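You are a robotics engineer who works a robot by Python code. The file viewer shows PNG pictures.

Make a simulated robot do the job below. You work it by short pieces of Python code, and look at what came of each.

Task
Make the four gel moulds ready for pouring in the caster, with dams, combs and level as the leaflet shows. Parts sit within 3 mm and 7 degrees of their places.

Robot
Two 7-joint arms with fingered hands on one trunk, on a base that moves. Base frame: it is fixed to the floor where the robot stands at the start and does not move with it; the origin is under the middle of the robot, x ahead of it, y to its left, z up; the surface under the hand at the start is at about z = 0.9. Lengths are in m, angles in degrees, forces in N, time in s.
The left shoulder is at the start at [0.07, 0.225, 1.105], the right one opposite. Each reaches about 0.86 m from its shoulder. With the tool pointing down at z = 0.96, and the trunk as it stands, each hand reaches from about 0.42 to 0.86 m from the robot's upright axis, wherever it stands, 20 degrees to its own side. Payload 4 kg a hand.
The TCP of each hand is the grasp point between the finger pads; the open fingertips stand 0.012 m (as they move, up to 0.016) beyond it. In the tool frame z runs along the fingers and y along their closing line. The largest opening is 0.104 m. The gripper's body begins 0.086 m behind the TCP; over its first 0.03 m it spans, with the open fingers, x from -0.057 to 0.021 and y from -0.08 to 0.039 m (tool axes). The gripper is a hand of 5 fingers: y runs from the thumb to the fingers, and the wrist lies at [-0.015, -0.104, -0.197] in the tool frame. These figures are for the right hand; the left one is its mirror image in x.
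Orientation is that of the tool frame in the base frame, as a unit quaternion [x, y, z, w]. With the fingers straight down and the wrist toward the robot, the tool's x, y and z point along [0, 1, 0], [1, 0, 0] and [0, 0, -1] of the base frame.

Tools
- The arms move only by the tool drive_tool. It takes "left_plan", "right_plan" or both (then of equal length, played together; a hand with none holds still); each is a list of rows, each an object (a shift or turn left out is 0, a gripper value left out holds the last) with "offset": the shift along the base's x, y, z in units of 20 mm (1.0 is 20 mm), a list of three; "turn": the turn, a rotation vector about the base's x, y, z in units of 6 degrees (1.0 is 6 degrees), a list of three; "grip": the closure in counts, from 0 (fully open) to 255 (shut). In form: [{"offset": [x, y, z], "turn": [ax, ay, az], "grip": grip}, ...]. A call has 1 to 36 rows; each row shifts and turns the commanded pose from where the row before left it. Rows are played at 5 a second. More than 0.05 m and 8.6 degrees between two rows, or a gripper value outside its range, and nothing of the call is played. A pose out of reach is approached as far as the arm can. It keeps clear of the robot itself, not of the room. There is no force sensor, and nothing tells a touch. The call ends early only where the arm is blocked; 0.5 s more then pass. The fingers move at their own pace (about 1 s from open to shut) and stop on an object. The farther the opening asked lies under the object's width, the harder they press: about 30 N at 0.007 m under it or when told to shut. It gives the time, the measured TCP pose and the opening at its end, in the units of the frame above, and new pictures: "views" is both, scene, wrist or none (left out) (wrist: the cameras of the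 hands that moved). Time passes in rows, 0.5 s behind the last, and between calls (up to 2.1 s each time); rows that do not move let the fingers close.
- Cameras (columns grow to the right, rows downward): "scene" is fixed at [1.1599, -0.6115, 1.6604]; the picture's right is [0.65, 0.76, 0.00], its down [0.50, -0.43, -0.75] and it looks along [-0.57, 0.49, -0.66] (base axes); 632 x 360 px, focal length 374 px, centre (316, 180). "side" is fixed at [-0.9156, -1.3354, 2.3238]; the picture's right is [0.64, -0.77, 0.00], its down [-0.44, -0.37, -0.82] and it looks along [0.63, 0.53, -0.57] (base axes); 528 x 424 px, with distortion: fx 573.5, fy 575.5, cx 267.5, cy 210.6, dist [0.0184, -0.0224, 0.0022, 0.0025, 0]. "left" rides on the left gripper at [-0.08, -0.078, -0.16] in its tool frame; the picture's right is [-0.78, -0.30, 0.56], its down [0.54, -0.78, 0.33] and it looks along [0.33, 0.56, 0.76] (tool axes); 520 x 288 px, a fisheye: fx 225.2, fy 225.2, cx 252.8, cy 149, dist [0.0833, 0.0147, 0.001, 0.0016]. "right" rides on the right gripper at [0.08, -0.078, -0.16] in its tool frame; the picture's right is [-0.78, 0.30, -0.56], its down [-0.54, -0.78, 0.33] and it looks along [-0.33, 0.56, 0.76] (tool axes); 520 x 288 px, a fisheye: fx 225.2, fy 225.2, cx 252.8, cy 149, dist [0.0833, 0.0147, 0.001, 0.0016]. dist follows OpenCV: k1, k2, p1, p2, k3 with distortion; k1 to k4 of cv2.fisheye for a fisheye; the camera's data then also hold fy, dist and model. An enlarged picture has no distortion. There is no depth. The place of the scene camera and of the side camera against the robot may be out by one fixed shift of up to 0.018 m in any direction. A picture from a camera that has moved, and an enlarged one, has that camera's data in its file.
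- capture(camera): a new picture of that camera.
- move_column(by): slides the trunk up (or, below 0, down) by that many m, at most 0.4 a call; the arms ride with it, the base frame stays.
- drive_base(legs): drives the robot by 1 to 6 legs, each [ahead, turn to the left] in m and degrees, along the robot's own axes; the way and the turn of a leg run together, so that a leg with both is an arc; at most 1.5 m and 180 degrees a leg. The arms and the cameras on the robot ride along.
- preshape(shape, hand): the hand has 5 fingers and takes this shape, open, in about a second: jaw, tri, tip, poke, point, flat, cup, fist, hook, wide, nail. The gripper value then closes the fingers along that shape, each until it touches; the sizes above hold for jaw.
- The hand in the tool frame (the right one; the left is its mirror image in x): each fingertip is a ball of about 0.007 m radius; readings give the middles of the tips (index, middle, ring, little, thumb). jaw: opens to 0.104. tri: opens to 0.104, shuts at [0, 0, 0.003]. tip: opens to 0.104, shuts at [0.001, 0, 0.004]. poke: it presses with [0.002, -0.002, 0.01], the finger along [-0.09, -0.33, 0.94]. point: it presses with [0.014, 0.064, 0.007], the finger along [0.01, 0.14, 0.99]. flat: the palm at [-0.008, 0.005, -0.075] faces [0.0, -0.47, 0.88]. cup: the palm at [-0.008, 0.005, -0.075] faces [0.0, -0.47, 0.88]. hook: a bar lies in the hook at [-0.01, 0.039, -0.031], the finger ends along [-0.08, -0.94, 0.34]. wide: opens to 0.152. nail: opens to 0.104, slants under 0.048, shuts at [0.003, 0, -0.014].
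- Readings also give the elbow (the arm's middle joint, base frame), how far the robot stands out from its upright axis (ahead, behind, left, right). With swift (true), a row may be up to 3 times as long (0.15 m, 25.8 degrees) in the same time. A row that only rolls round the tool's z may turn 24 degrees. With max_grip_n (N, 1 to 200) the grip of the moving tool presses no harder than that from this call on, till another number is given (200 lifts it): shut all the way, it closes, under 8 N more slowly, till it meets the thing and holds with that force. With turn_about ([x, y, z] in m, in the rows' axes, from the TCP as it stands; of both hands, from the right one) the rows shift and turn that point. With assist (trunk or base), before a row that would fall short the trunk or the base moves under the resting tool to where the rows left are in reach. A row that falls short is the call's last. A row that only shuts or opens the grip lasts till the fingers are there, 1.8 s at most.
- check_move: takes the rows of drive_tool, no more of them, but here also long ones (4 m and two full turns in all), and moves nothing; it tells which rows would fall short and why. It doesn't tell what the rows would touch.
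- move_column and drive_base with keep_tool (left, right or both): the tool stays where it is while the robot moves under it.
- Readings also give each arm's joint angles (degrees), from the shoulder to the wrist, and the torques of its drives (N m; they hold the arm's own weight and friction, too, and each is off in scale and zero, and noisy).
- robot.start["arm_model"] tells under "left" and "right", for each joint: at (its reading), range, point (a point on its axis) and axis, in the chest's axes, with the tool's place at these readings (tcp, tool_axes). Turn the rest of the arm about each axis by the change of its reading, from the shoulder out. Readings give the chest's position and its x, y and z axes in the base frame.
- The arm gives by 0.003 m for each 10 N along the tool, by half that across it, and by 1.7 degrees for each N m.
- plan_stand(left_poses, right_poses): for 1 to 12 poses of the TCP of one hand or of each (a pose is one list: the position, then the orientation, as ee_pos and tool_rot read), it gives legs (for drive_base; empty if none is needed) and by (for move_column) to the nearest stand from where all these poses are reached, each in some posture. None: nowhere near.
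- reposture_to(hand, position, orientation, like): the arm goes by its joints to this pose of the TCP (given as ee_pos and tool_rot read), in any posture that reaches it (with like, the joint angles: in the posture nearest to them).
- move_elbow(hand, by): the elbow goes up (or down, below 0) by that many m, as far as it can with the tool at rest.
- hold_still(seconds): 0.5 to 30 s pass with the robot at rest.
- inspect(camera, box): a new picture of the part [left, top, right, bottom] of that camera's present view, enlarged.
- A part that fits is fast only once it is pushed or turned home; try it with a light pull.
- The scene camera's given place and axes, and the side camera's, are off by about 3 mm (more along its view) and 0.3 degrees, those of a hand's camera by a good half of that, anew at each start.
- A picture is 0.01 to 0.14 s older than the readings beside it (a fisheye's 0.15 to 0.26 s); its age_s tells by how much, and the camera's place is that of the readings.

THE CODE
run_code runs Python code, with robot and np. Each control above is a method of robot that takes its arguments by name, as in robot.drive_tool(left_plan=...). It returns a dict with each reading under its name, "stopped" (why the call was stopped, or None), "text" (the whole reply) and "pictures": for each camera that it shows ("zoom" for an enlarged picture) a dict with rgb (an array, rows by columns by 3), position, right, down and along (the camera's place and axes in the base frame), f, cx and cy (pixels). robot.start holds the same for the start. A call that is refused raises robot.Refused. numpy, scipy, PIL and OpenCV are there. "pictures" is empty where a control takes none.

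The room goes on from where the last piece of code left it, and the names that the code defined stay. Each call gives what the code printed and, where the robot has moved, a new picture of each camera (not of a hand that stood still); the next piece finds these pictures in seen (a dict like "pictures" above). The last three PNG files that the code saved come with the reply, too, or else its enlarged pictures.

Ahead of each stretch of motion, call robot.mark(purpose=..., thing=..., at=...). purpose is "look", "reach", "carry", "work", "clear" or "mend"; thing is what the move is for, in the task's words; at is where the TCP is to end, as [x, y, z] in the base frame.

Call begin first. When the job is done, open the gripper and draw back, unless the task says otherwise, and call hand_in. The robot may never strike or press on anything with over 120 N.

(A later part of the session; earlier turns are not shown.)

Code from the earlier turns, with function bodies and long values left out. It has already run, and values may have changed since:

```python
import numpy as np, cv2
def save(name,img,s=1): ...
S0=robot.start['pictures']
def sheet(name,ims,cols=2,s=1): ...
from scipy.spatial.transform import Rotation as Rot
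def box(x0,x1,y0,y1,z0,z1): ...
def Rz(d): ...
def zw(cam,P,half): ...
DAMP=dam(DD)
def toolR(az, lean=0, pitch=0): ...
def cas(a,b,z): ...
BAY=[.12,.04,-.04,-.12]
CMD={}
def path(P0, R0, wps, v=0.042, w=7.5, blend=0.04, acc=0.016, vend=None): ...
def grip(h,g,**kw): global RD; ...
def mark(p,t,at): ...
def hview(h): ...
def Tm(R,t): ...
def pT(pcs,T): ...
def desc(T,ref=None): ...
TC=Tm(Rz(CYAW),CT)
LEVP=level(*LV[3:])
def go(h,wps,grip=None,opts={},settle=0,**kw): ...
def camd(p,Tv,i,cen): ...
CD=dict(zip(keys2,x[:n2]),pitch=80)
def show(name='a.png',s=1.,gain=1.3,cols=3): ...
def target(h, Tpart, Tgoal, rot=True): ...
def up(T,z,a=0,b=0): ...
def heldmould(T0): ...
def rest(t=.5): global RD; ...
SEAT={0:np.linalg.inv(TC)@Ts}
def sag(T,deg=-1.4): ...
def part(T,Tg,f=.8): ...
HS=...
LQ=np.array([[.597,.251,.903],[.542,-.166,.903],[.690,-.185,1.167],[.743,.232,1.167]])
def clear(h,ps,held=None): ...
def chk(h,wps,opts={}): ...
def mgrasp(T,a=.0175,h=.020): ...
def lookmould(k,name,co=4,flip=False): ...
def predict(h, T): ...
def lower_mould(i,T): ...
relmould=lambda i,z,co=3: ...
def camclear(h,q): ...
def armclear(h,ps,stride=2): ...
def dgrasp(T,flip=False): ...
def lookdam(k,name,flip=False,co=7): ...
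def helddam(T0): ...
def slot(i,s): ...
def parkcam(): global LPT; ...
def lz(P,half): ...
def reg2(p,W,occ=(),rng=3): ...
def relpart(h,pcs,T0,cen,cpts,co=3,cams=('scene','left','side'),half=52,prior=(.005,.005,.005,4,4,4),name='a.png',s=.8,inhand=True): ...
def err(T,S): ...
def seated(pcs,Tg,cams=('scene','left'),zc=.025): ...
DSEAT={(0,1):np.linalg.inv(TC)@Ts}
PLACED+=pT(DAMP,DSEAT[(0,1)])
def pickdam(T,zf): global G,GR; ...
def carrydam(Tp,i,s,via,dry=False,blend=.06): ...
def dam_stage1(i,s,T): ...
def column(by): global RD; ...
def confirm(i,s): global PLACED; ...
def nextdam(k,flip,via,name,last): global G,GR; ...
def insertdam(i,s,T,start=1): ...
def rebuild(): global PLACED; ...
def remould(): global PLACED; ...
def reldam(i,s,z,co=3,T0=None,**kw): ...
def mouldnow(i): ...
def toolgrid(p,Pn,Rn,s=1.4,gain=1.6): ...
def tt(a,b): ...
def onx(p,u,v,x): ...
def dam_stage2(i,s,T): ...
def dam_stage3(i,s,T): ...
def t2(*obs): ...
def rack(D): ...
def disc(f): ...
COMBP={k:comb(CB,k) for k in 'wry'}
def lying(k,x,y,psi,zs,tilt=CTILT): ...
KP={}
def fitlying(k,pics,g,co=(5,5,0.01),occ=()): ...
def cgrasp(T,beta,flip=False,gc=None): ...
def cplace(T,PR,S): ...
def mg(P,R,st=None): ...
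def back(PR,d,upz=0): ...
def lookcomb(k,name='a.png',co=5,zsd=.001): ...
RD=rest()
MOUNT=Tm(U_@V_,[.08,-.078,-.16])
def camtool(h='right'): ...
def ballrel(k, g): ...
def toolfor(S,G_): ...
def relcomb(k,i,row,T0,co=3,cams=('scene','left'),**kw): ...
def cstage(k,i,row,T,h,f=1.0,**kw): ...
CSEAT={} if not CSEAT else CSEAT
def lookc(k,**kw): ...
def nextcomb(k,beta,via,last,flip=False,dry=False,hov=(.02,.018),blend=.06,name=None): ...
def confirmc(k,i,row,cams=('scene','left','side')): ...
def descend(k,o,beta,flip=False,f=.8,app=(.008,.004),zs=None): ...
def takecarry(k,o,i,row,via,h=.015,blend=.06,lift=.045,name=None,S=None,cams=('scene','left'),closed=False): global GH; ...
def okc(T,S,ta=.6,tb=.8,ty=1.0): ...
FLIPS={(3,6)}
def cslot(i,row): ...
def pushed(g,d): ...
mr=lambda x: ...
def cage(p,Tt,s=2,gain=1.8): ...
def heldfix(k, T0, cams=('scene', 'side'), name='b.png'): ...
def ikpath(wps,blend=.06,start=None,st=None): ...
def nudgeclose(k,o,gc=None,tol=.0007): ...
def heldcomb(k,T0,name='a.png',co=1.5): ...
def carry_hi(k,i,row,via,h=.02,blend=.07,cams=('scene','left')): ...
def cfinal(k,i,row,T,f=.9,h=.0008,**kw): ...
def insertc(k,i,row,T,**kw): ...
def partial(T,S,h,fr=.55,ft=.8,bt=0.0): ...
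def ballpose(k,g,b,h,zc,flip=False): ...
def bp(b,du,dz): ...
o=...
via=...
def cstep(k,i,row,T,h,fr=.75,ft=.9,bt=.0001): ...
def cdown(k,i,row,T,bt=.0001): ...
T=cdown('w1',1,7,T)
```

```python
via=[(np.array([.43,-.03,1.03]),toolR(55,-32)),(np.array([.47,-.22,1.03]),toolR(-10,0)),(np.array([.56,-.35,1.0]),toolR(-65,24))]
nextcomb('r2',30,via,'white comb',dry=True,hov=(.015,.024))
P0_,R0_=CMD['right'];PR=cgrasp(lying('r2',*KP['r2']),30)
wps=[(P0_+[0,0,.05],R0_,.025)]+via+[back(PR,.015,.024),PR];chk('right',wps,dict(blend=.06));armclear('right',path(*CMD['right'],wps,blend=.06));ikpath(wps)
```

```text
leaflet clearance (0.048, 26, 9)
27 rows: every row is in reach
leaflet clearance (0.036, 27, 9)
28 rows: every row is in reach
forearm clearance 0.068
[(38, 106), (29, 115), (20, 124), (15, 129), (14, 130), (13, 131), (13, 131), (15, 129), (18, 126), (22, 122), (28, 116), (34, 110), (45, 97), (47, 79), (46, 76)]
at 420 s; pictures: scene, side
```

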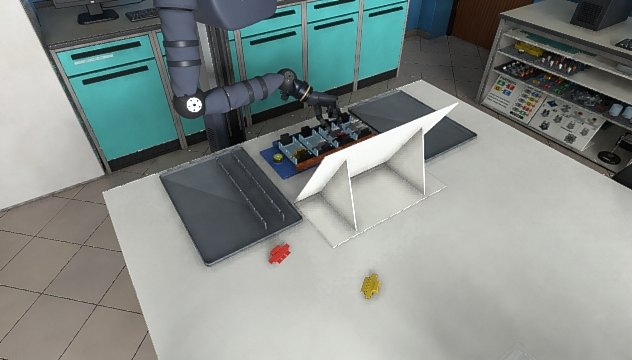

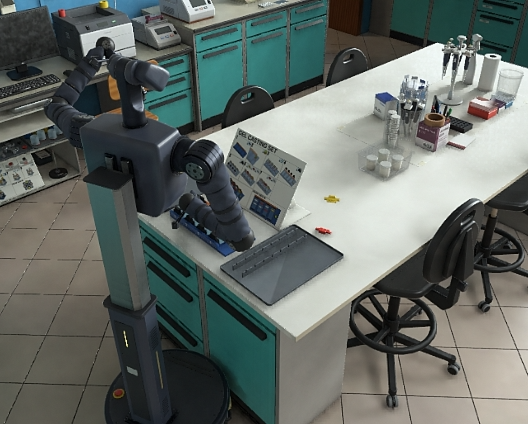

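```python
disc(clear);print(HS)
P,R=PR;Tt=Tm(R,P);C=(Tt@MOUNT)
Bx=pT([box(-.02,.02,-.02,.02,-.035,.003)],C)[0]
LQ_=np.array(LQ);e=np.linspace(0,1,200)[:,None]*(LQ_[2]-LQ_[1])+LQ_[1]
print(C[:3,3],min(np.linalg.norm(e-b,axis=1).min() for b in Bx),Bx[:,1].max())
```

```text
clear HS h 'right' compare_:bool(==) pop_jump:to L1 1 jump_for:to L2 -1 1 1 1 build_li binary_o:* =>S; held pop_jump:to L3 np vstack|self S, held build_li call =>S; (9,) =>best; (9,) =>low; enumerate ps call get_iter for_iter:to L6 unpack_s =>i; unpack_s =>P, R; S None None build_sl None 3 build_sl build_tu binary_s R T binary_o:@ P binary_o:+ =>W; np linalg norm|self W None None build_sl None build_tu binary_s LP None binary_s binary_o:- 2 ('axis',) call_kw min|self 1 call S None None build_sl 3 build_tu binary_s binary_o:- =>d; d min|self call best 0 binary_s compare_:bool(<) pop_jump:to L5 jump_bac:to L4 round float d min|self call call 3 call i int d argmin|self call call build_tu =>best; jump_bac:to L4 end_for pop_top print 'leaflet clearance' best call pop_top return_c:None

[[ 0.     0.    -0.     0.012]
 [ 0.     0.04  -0.03   0.02 ]
 [-0.03   0.04  -0.05   0.025]
 [ 0.    -0.035 -0.03   0.014]
 [ 0.    -0.04  -0.07   0.022]
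 [-0.015  0.01  -0.1    0.04 ]
 [-0.015 -0.03  -0.12   0.045]
 [-0.015 -0.07  -0.155  0.045]
 [-0.015 -0.104 -0.197  0.045]
 [ 0.08  -0.078 -0.16   0.025]]
[ 0.6198 -0.2347  1.0921] 0.033526681028813635 -0.19262417199158577
at 420 s; pictures: none, as the robot has not moved
```

```python
GC=np.array([-.001,0,.0188])
o=nextcomb('r2',30,via,'white comb',hov=(.015,.024))
confirmc('w1',1,7,('scene','left'));
```

```text
leaflet clearance (0.048, 26, 9)
27 rows: every row is in reach
right t 421.0 stop None P [0.3924 0.1291 0.9547] err [-0.5 -1.5  0.2] [-0.28 -0.17  0.15] gap 0.0404 q [9.5, 18.7, -66.9, 104.7, -28.2, -52.8, 0.7] chest 1.4316
[[0.3, 27.3, 3.9], [-9.6, -4.0, -47.1], [-25.6, -7.6, -58.3], [-35.9, -9.4, -62.6], [0.3, -29.4, 3.2]]
right t 427.2 stop None P [ 0.6363 -0.3124  0.9507] err [-2.3 -1.9  0.2] [-0.34  0.24  0.38] gap 0.0403 q [6.0, 13.4, 8.1, 85.7, -25.7, -65.8, 101.7] chest 1.432
r2 [   0.6647   -0.3042 -168.8336    0.8995] d [-0.8  0.8 -0.3 -2.6] [(581, 673)]
r2 [   0.664    -0.3035 -168.8493    0.9021] d [-1.5  1.5 -0.3 -0. ] [(538, 673)]
ball mid in comb [-38.7   2.2  35.2] above surface 48.1 tool-CMD [-1.7 -1.5  0.5] yaw -0.6
seated ([0.07, -0.44, 0.17], [-0.32, 0.03, 0.2]) [(385, 464), (390, 495)]
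at 427 s; pictures: scene, right, side, a.png
```

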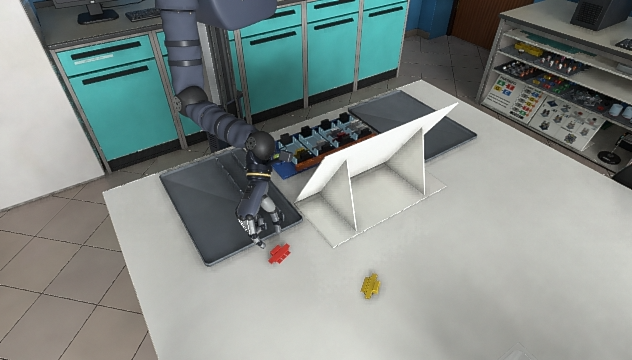

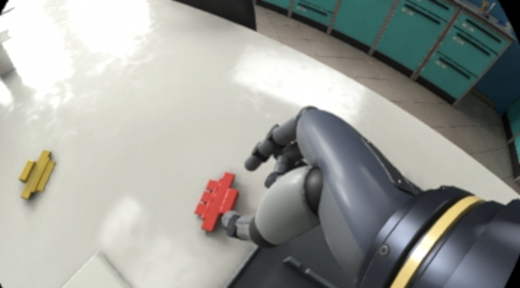

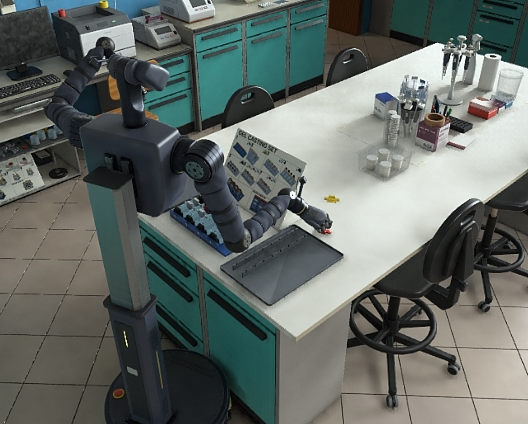

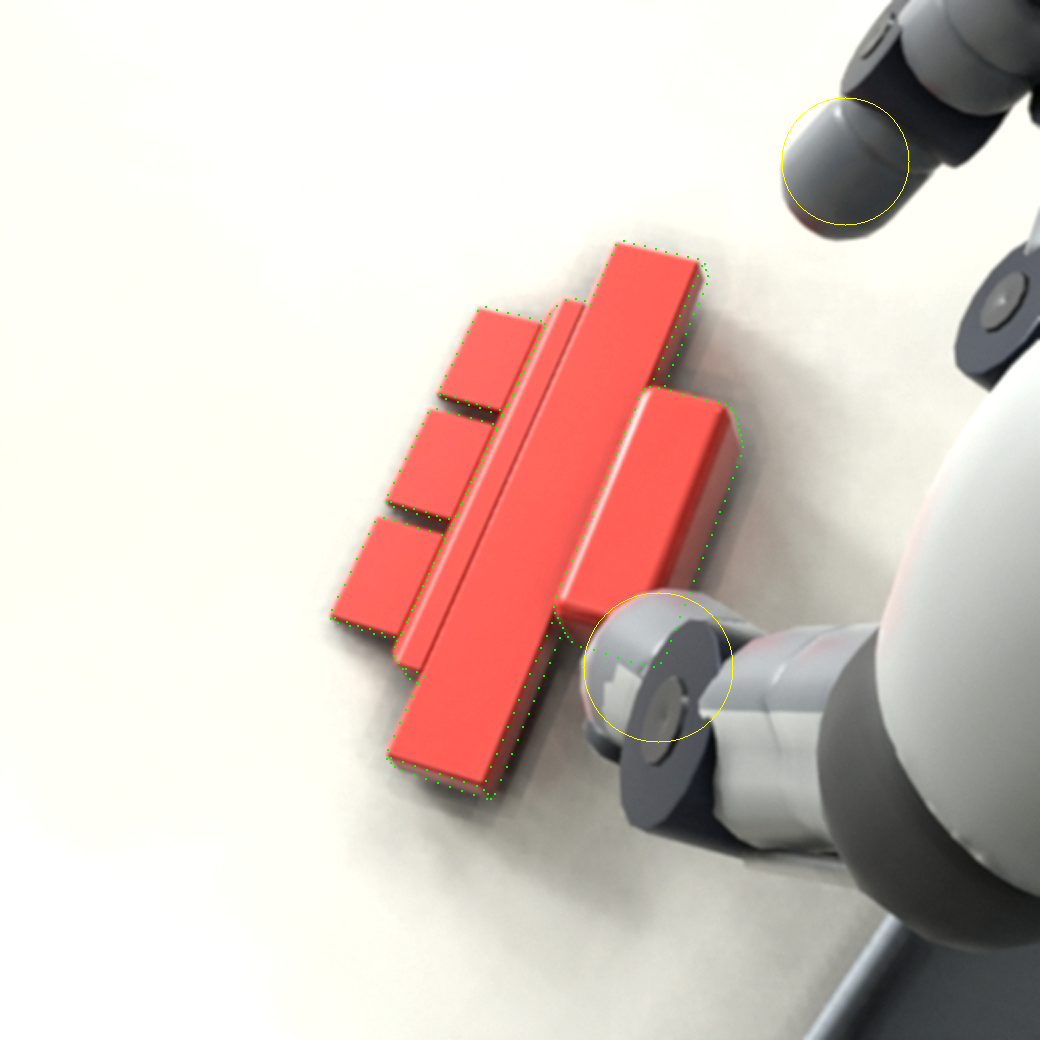

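```python
o=descend('r2',o,30,app=(.006,.006),zs=.9006)
```

```text
[ 0.6465 -0.3069  0.9117] 0.9006
right t 428.5 stop None P [ 0.6452 -0.3102  0.9123] err [-1.3 -3.3  0.6] [ 0.29 -0.03  0.2 ] gap 0.0407 q [8.3, 12.1, 7.6, 76.3, -29.0, -59.5, 106.3] chest 1.432
r2 [   0.6657   -0.3042 -168.8056    0.9005] d [ 1.   0.   0.  -0.1] [(617, 674)]
r2 [   0.6657   -0.3042 -168.798     0.9006] d [ 1.   0.1  0.  -0. ] [(610, 674)]
ball mid in comb [-2.1  0.3 19.1] above surface 9.1 tool-CMD [-0.3 -1.6  1.3] yaw -0.2
at 429 s; pictures: scene, right, side, a.png
```

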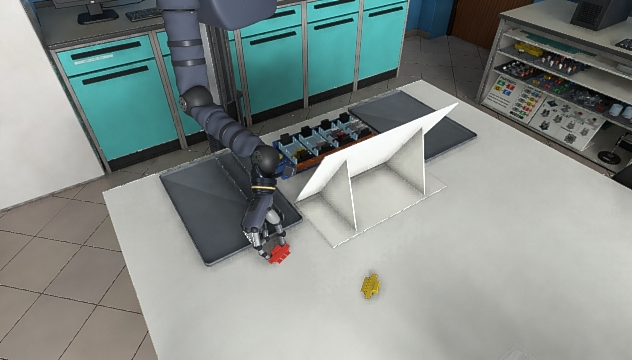

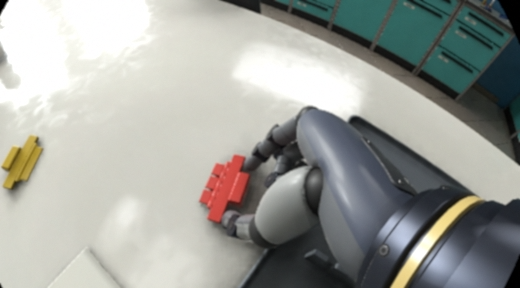

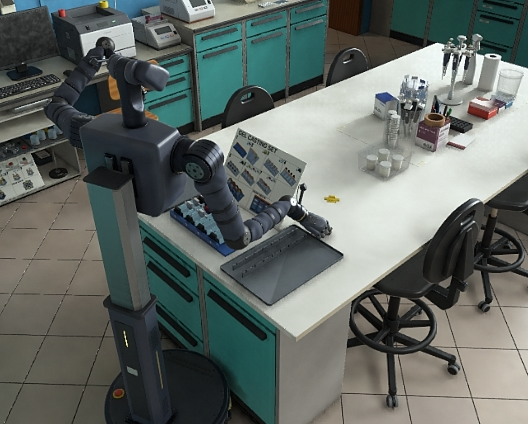

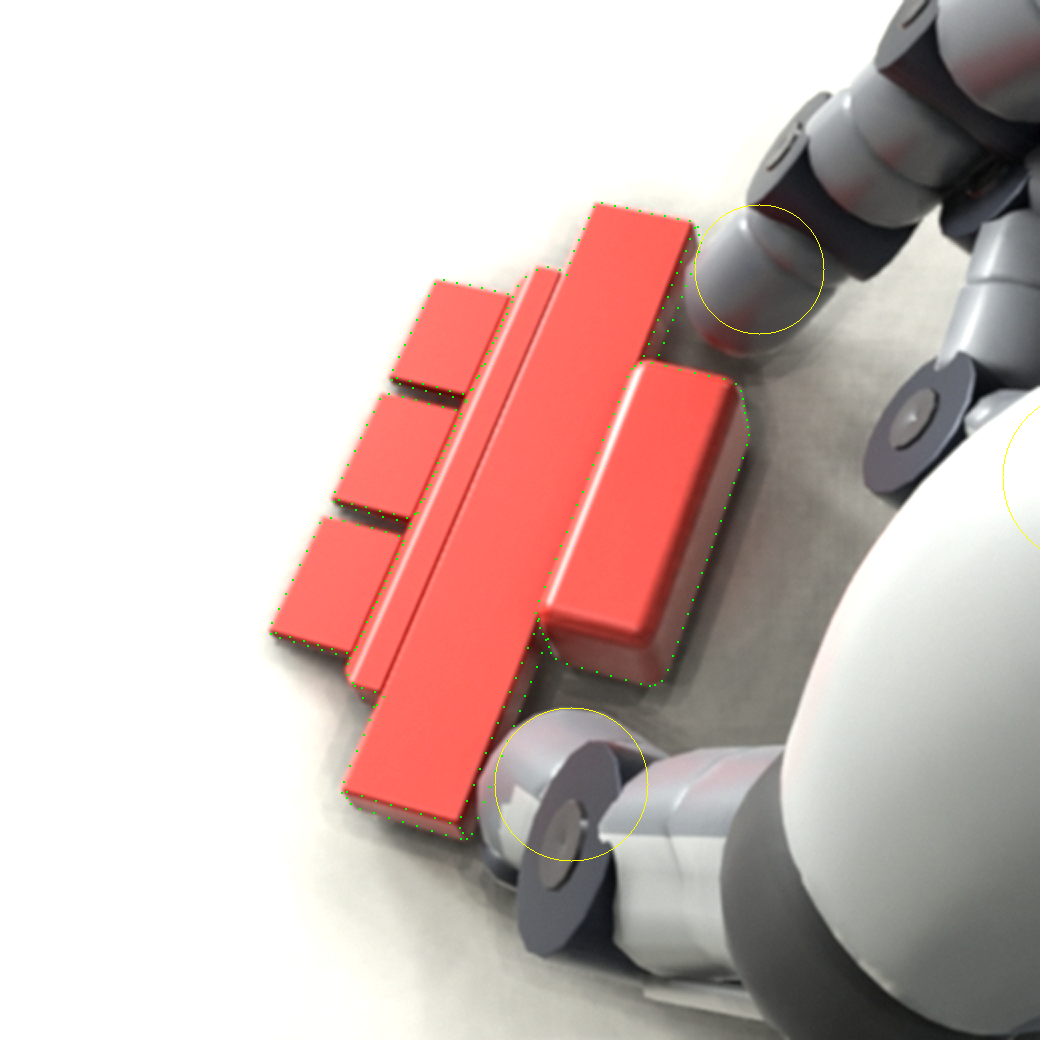

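```python
via=[(np.array([.56,-.34,1.005]),toolR(-65,22)),(np.array([.475,-.22,1.025]),toolR(-8,0)),(np.array([.425,-.08,1.025]),toolR(58,-32))]
T=takecarry('r2',o,2,7,via,h=.015)
```

```text
right t 429.6 stop None P [ 0.6452 -0.3103  0.9123] err [-1.3 -3.4  0.6] [ 0.21 -0.04  0.06] gap 0.0237 q [8.3, 12.1, 7.6, 76.3, -29.0, -59.5, 106.4] chest 1.432
[[1.1, 18.3, 4.2], [-8.9, -3.6, -49.4], [-24.9, -6.5, -58.0], [-36.1, -7.7, -63.9], [1.1, -22.1, 2.4]]
held ([-0.53, 0.5, 0.03], [1.5, 0.2, -1.15]) [(577, 672)] sd [0.12 0.16 0.46 0.44 0.48 0.13] ball in comb [-1.4  2.1 18.8]
leaflet clearance (0.035, 0, 9)
30 rows: every row is in reach
right t 436.8 stop None P [0.3791 0.0483 0.9689] err [-0.9 -1.9  0.9] [ 0.03 -0.11 -0.01] gap 0.027 q [0.0, 30.3, -62.6, 116.1, -34.1, -50.7, -2.8] chest 1.4315
cam off [-0.89, 0.6, -1.03] part inliers [(616, 661), (480, 568), (183, 467)] static 2852 sd [0.05 0.05 0.04 0.1  0.18 0.12]
ERR [-1.   -2.05 15.81] [ 0.04 -0.45  1.14]
at 437 s; pictures: scene, right, side, b.png, a.png
```

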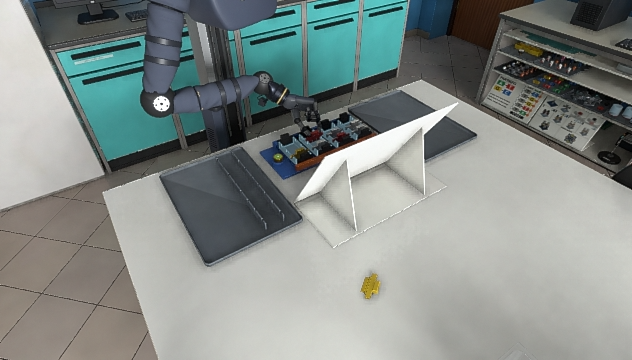

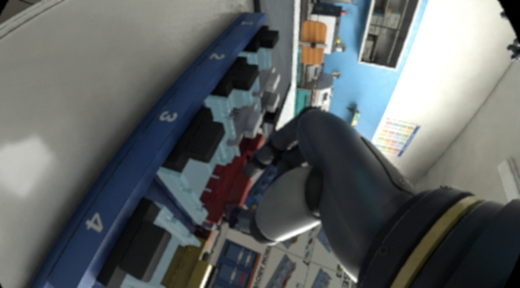

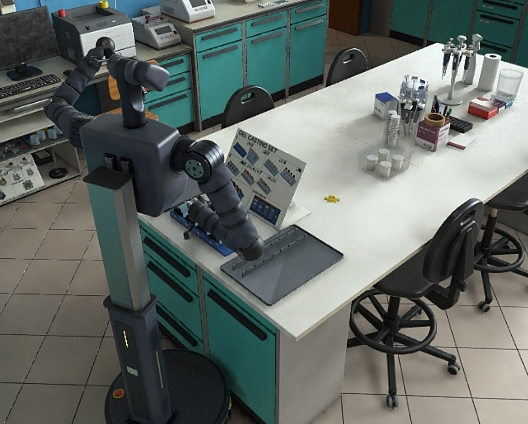

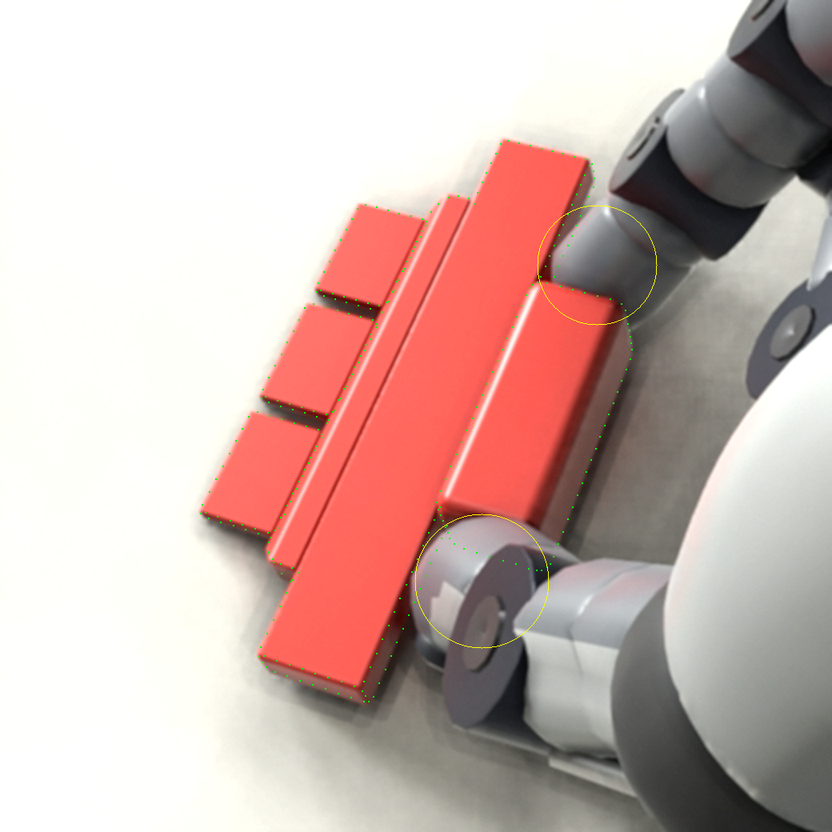

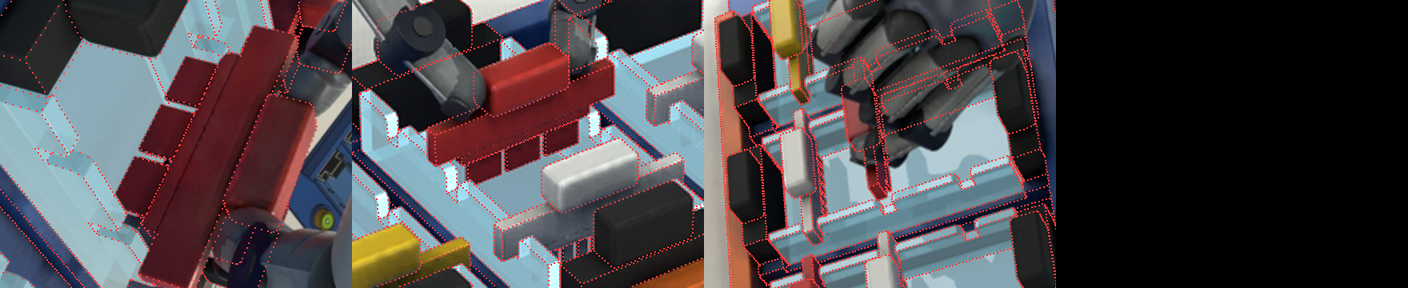

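```python
T=cstep('r2',2,7,T,.0095,fr=.8,ft=.75,bt=-.0001)
```

```text
right t 437.9 stop None P [0.3804 0.0496 0.9634] err [-0.7 -2.   1.7] [-0.25 -0.11  0.13] gap 0.027 q [0.0, 29.2, -62.4, 114.8, -34.3, -51.1, -2.6] chest 1.4315
cam off [0.32, -0.19, -2.01] part inliers [(606, 650), (437, 526), (183, 459)] static 2843 sd [0.05 0.05 0.04 0.1  0.2  0.13]
ERR [-0.22 -0.33 10.28] [-0.27 -0.17  0.53]
at 438 s; pictures: scene, right, side, a.png
```

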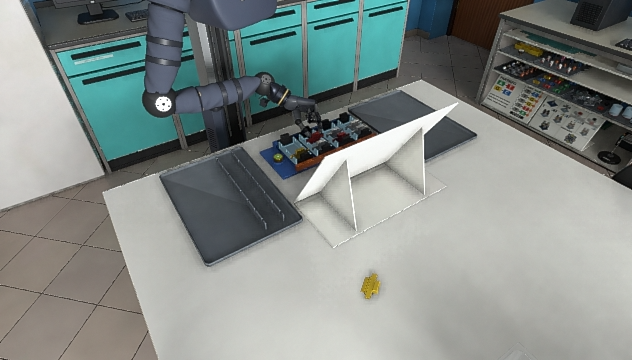

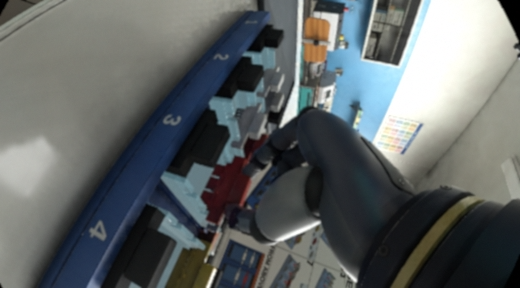

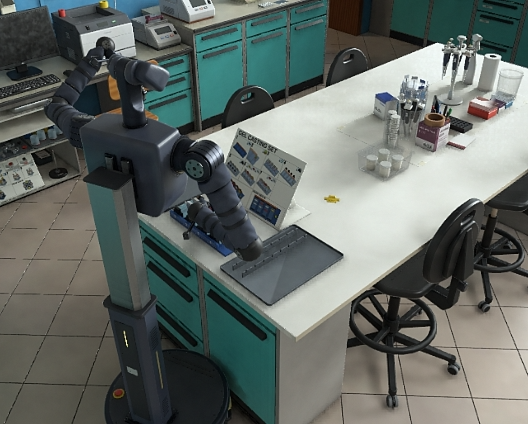

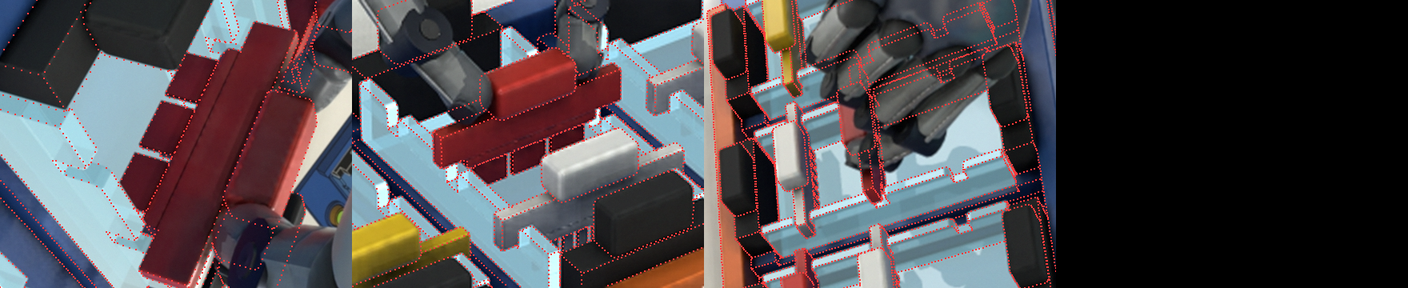

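```python
T=cstep('r2',2,7,T,.0062,fr=.6,ft=.8,bt=-.0001)
T=cdown('r2',2,7,T,bt=-.0001)
```

```text
right t 439.0 stop None P [0.3814 0.0496 0.9584] err [ 0.  -2.1  0.8] [-0.42 -0.19  0.45] gap 0.027 q [-0.1, 29.0, -62.4, 114.0, -34.7, -50.5, -2.2] chest 1.4315
cam off [-1.07, 1.11, -0.94] part inliers [(523, 587), (385, 481), (182, 451)] static 2651 sd [0.05 0.05 0.04 0.11 0.21 0.13]
ERR [ 0.07 -0.23  6.3 ] [-0.4  -0.18  0.4 ]
right t 440.5 stop None P [0.3796 0.0504 0.9534] err [-1.8 -1.4  1.2] [-0.42 -0.19  0.45] gap 0.027 q [-0.2, 28.7, -62.3, 112.9, -35.3, -49.7, -1.6] chest 1.4315
cam off [-0.03, 0.88, -0.84] part inliers [(479, 521), (308, 388), (154, 415)] static 2568 sd [0.06 0.05 0.04 0.12 0.23 0.14]
ERR [0.05 0.51 0.98] [-0.34  0.06  0.41]
at 441 s; pictures: scene, right, side, a.png
```

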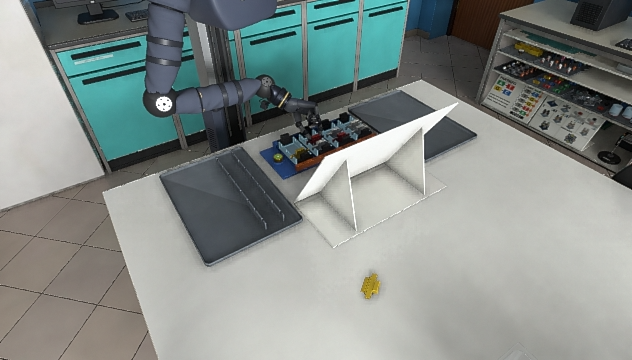

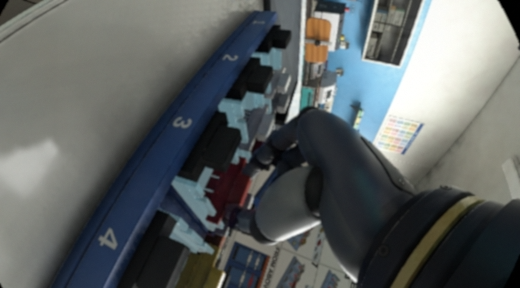

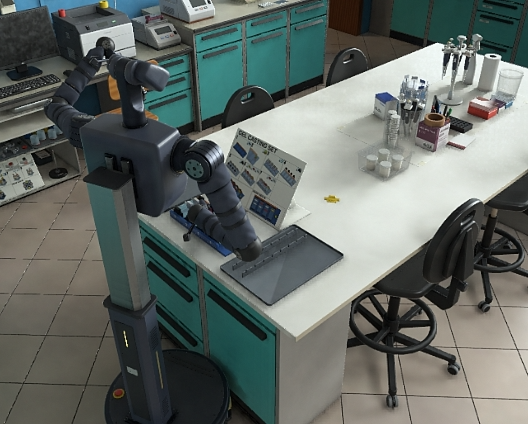

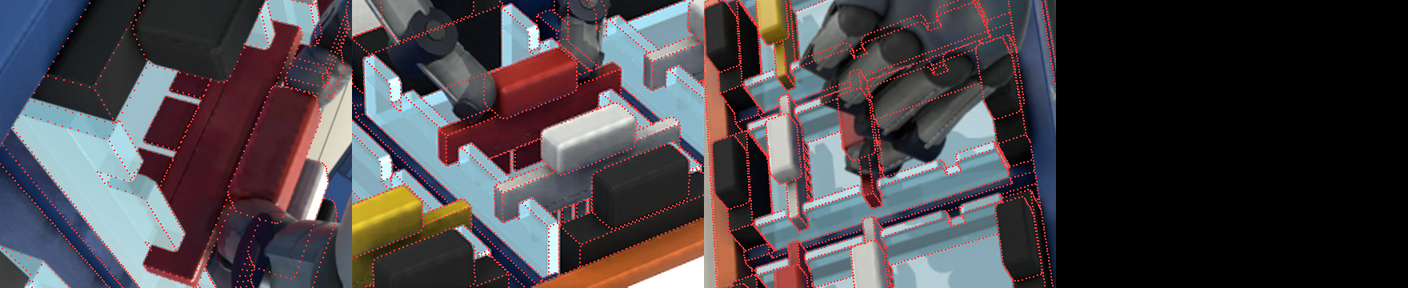

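```python
P0_,R0_=CMD['right'];E=np.array([.44,-.36,1.12])
wps=[(P0_+[0,0,.06],R0_,.025),(np.array([.43,-.13,1.07]),toolR(66,-18)),(E,toolR(50,15))]
r=chk('right',wps,dict(blend=.06))
if 'every row is in reach' in r['text']:
    mark('clear','red comb',E);grip('right',155)
    go('right',wps,grip={6:0},opts=dict(blend=.06),settle=3)
    confirmc('r2',2,7,('scene','left','side'))
    c=cas(0,-.02,.02);hview('left')
    save('a.png',np.clip(zw('scene',c,75)['rgb']*1.25,0,255).astype(np.uint8),2.4)
    save('b.png',np.clip(zw('side',c,52)['rgb']*1.25,0,255).astype(np.uint8),2.4)
    save('c.png',np.clip(lz(c,52)['rgb']*1.1,0,255).astype(np.uint8),2.2)
```

```text
leaflet clearance (0.151, 8, 2)
14 rows: every row is in reach
right t 442.0 stop None P [0.3796 0.0505 0.9534] err [-1.8 -1.3  1.2] [-0.42 -0.19  0.45] gap 0.0415 q [-0.2, 28.7, -62.3, 112.9, -35.3, -49.7, -1.7] chest 1.4315
[[-0.3, 27.3, 4.0], [-9.0, -4.8, -47.3], [-24.8, -7.2, -58.4], [-36.5, -8.1, -62.2], [-0.1, -29.4, 2.8]]
right t 446.1 stop None P [ 0.4393 -0.3631  1.1198] err [-0.7 -3.1 -0.2] [-0.12 -0.16  0.13] gap 0.0973 q [-38.3, 133.4, -41.9, 103.2, 49.5, 49.5, 47.8] chest 1.4322
seated ([-0.37, 0.52, 0.09], [-0.13, -0.08, 0.17]) [(367, 388), (311, 408), (406, 448)]
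at 452 s; pictures: scene, right, side, a.png, b.png, c.png
```

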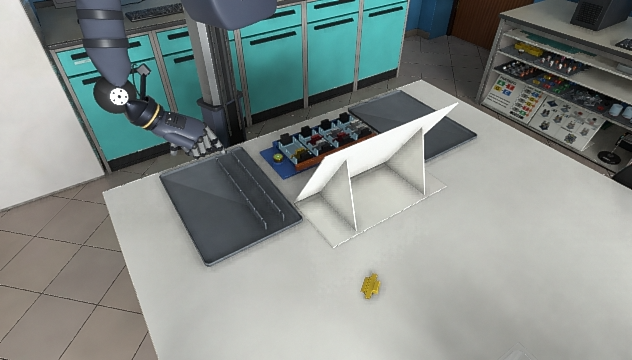

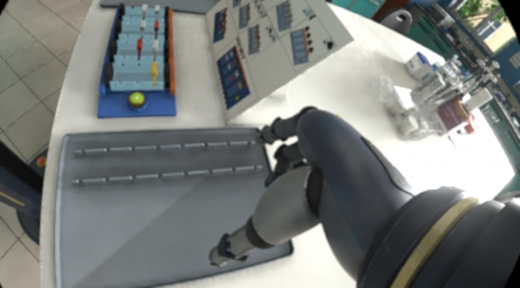

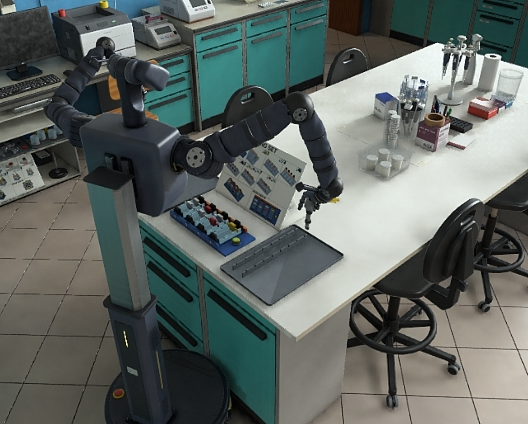

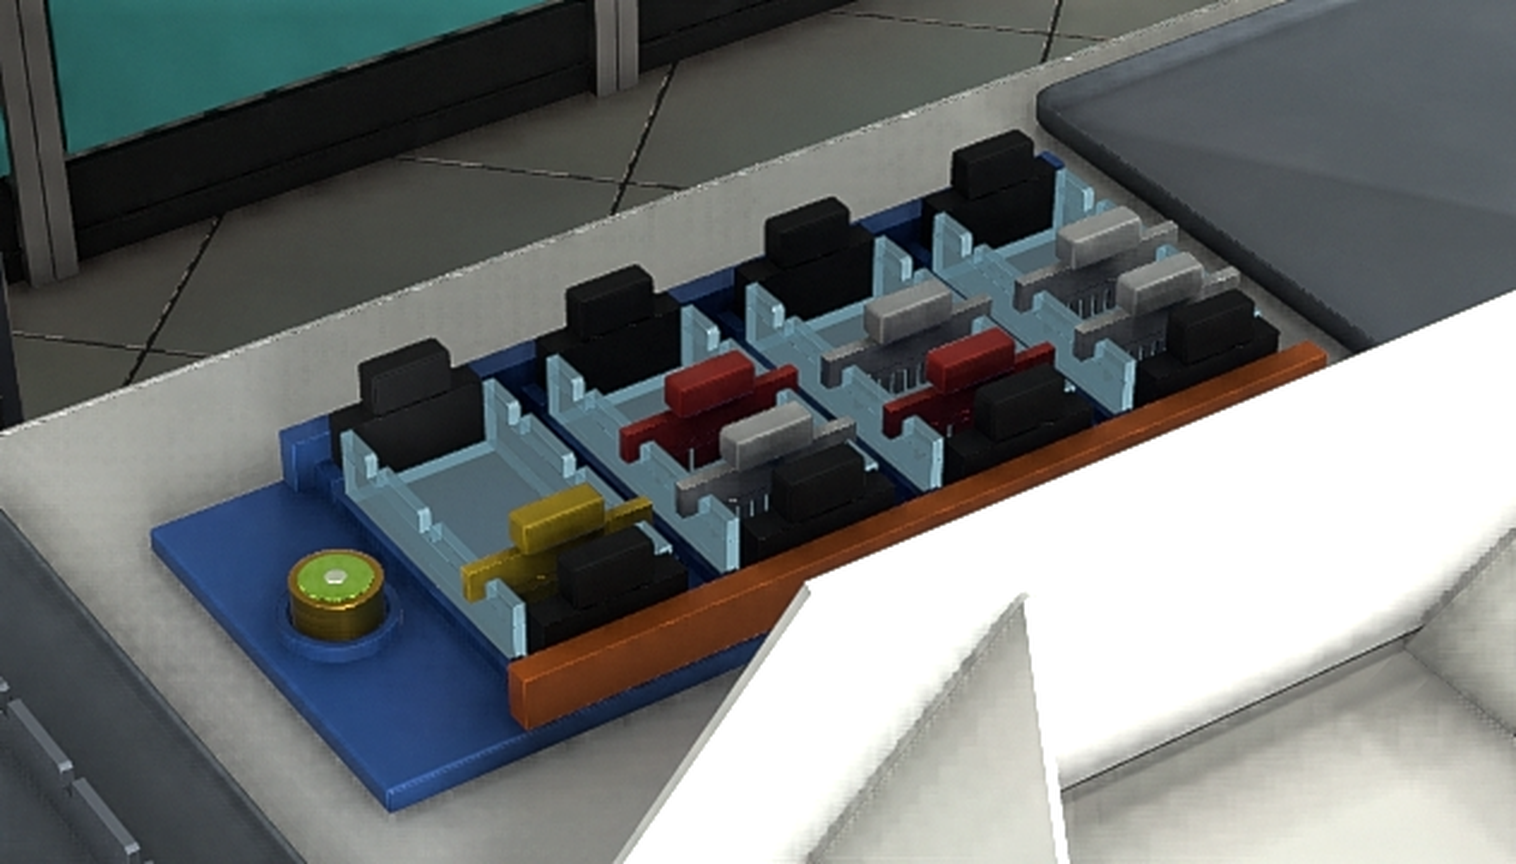

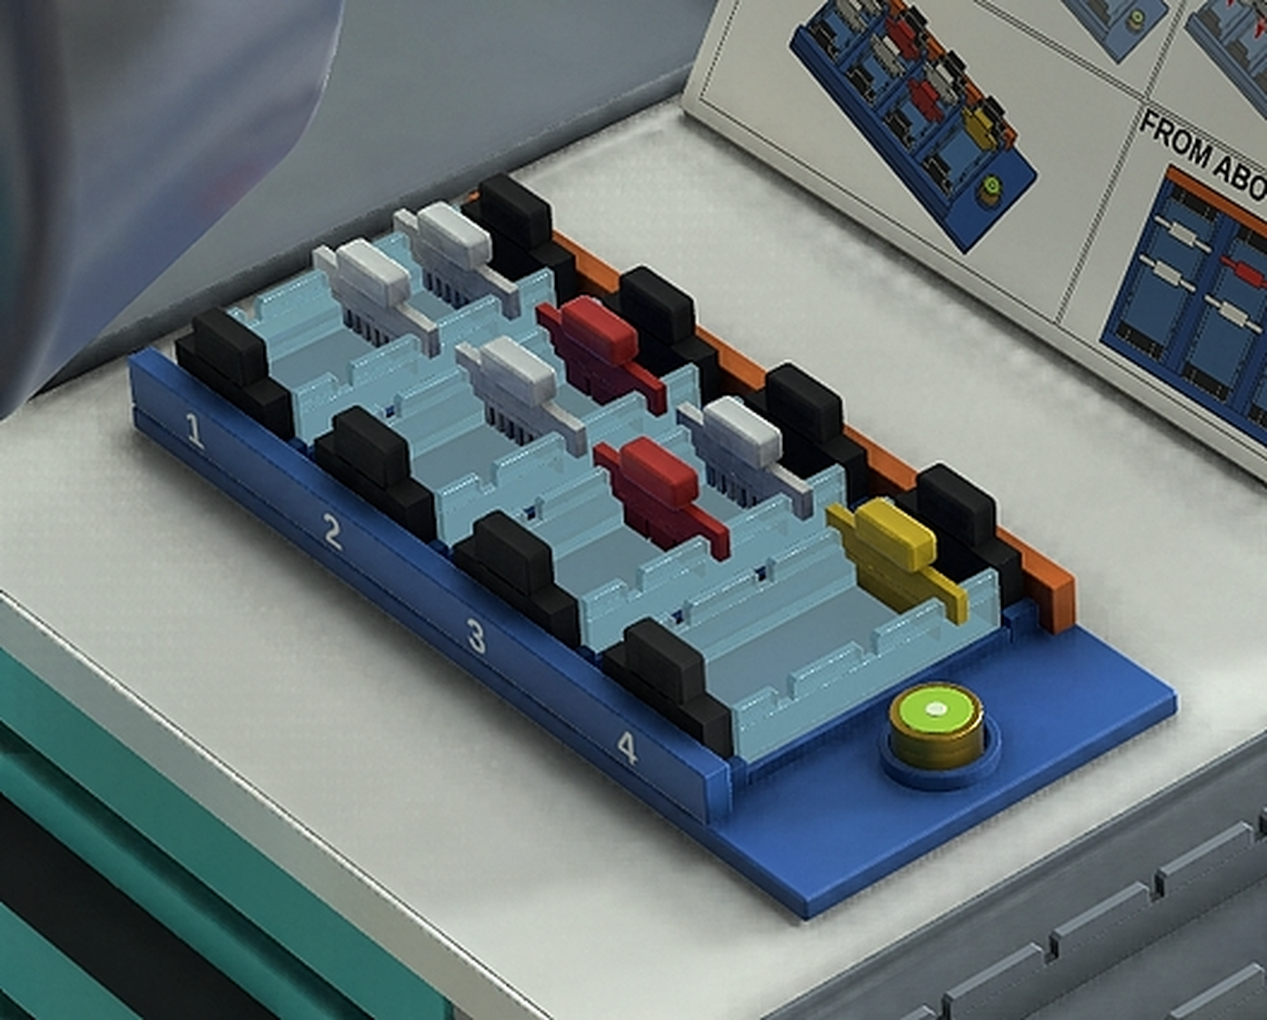

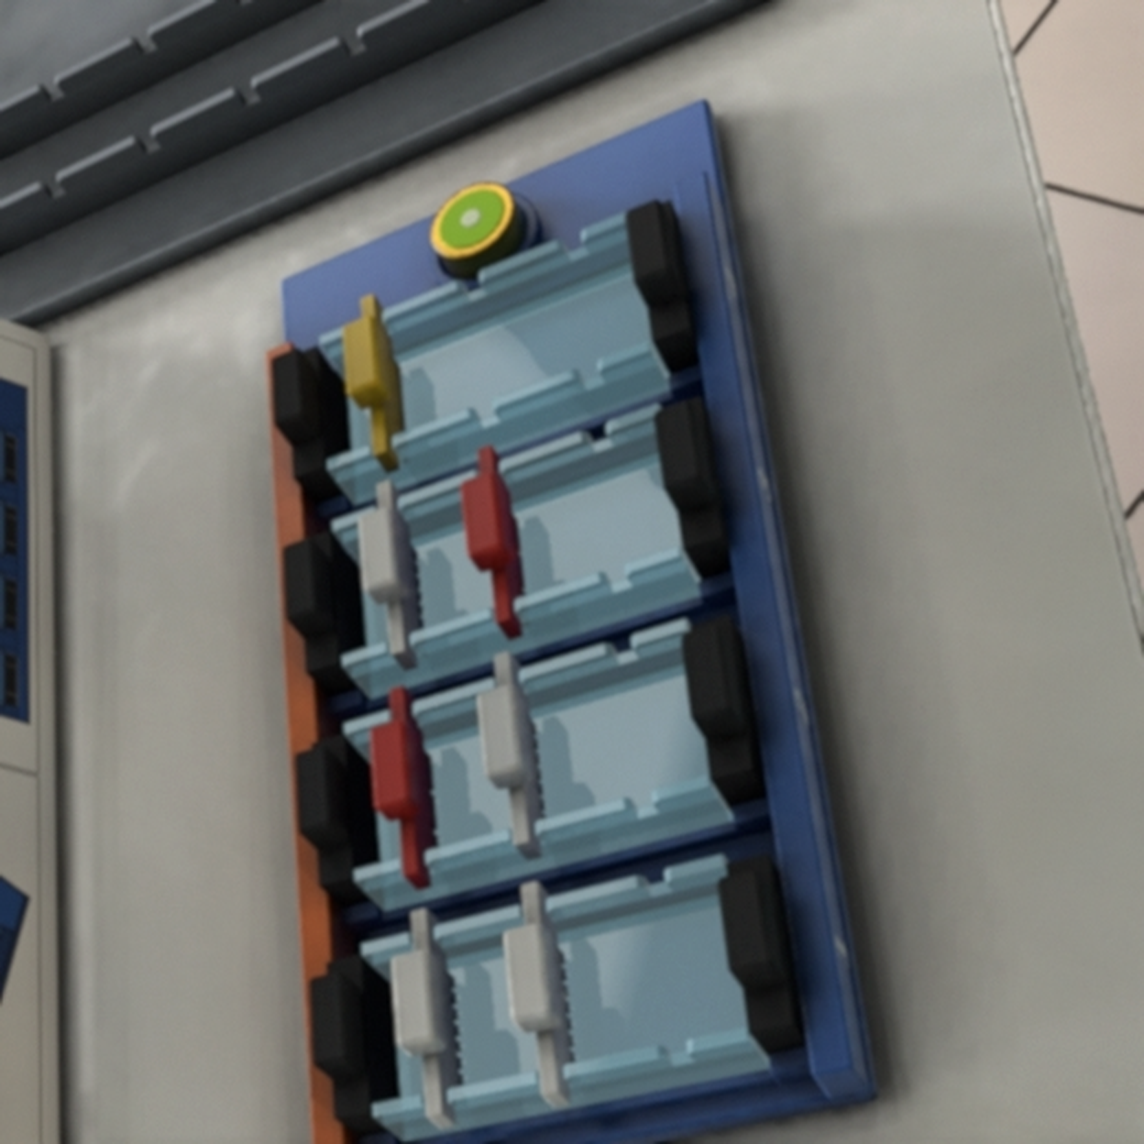

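```python
C4=('scene','left','side');rows=[]
def rep(nm,T,N):
    D=np.linalg.inv(TC@N)@T;rv=np.degrees(Rot.from_matrix(D[:3,:3]).magnitude());rows.append((nm,np.round(D[:3,3]*1e3,1).tolist(),round(rv,1)))
import io,contextlib
with contextlib.redirect_stdout(io.StringIO()) as buf:
    remould()
    for i in range(4): rep(f'mould {i+1}',TC@SEAT[i],Tm(np.eye(3),[0,BAY[i],SEAT[i][2,3]]))
    for key in list(CSEAT):
        kind,Tk=CSEAT.pop(key);rebuild();T,_=seated(COMBP[kind],TC@Tk,C4,zc=.008);CSEAT[key]=(kind,np.linalg.inv(TC)@T);rebuild()
        rep(f'comb {key} {kind}',T,Tm(Rz(180 if key in FLIPS else 0),[.035 if key[1]==6 else 0,BAY[key[0]],SEAT[key[0]][2,3]+.019]))
    DN={}
    for key in list(DSEAT):
        Tk=DSEAT.pop(key);rebuild();T,_=seated(DAMP,TC@Tk,C4);DSEAT[key]=np.linalg.inv(TC)@T;rebuild();DN[key]=desc(T,slot(*key))
for r in rows: print(r)
for k in DN: print('dam',k,DN[k])
LT=Tm(np.eye(3),[-.0005,CD['rb']/1000+.0004,.0101]);PLACED=PLACED[len(LEVP):];T,_=seated(LEVP,TC@LT,C4,zc=.01);rebuild()
c=(np.array(LQ[1])*.8+np.array(LQ[0])*.2)*.85+(np.array(LQ[2])*.8+np.array(LQ[3])*.2)*.15
save('a.png',np.clip(zw('side',c,26)['rgb']*1.4,0,255).astype(np.uint8),2)
sheet('b.png',[S0['scene']['rgb'],robot.capture(camera='scene')['pictures']['scene']['rgb']],1,2)
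print(RD['left_finger_gap'],RD['right_finger_gap'])
```

```text
('mould 1', [0.1, -0.2, 0.0], np.float64(0.3))
('mould 2', [0.7, -0.5, 0.0], np.float64(0.2))
('mould 3', [-0.2, -0.4, 0.0], np.float64(0.2))
('mould 4', [-0.3, 0.3, 0.0], np.float64(0.3))
('comb (1, 6) r', [0.9, -0.7, 0.1], np.float64(0.3))
('comb (2, 6) w', [-0.9, -0.8, 0.3], np.float64(0.5))
('comb (3, 6) y', [0.5, 0.3, 0.1], np.float64(0.2))
('comb (0, 6) w', [-0.5, -0.1, 0.2], np.float64(0.5))
('comb (0, 7) w', [-0.1, 0.5, 0.2], np.float64(0.5))
('comb (1, 7) w', [0.7, -0.9, 0.2], np.float64(0.3))
('comb (2, 7) r', [-0.8, 0.1, 0.1], np.float64(0.2))
dam (0, 1) ([0.44, 0.3, 0.89], [-0.19, -0.9, -0.17])
dam (1, 1) ([0.7, 0.42, 0.95], [-0.04, -1.55, -0.32])
dam (2, 1) ([0.32, 0.29, 0.84], [0.12, -0.14, -0.19])
dam (3, 1) ([0.35, 0.99, 0.77], [0.34, -0.16, -0.14])
dam (0, -1) ([0.03, 0.26, 1.06], [-0.22, 0.37, -0.34])
dam (1, -1) ([0.03, -0.24, 1.01], [-0.3, 0.48, -0.76])
dam (2, -1) ([-0.75, -0.27, 0.96], [-0.05, 0.35, 0.21])
dam (3, -1) ([-0.58, 0.45, 0.91], [0.49, 0.11, 0.04])
seated ([-0.19, 0.24, -0.37], [1.51, 0.84, -0.28]) [(238, 272), (210, 272), (253, 271)]
0.0664 0.0973
at 528 s; pictures: a.png, b.png
```

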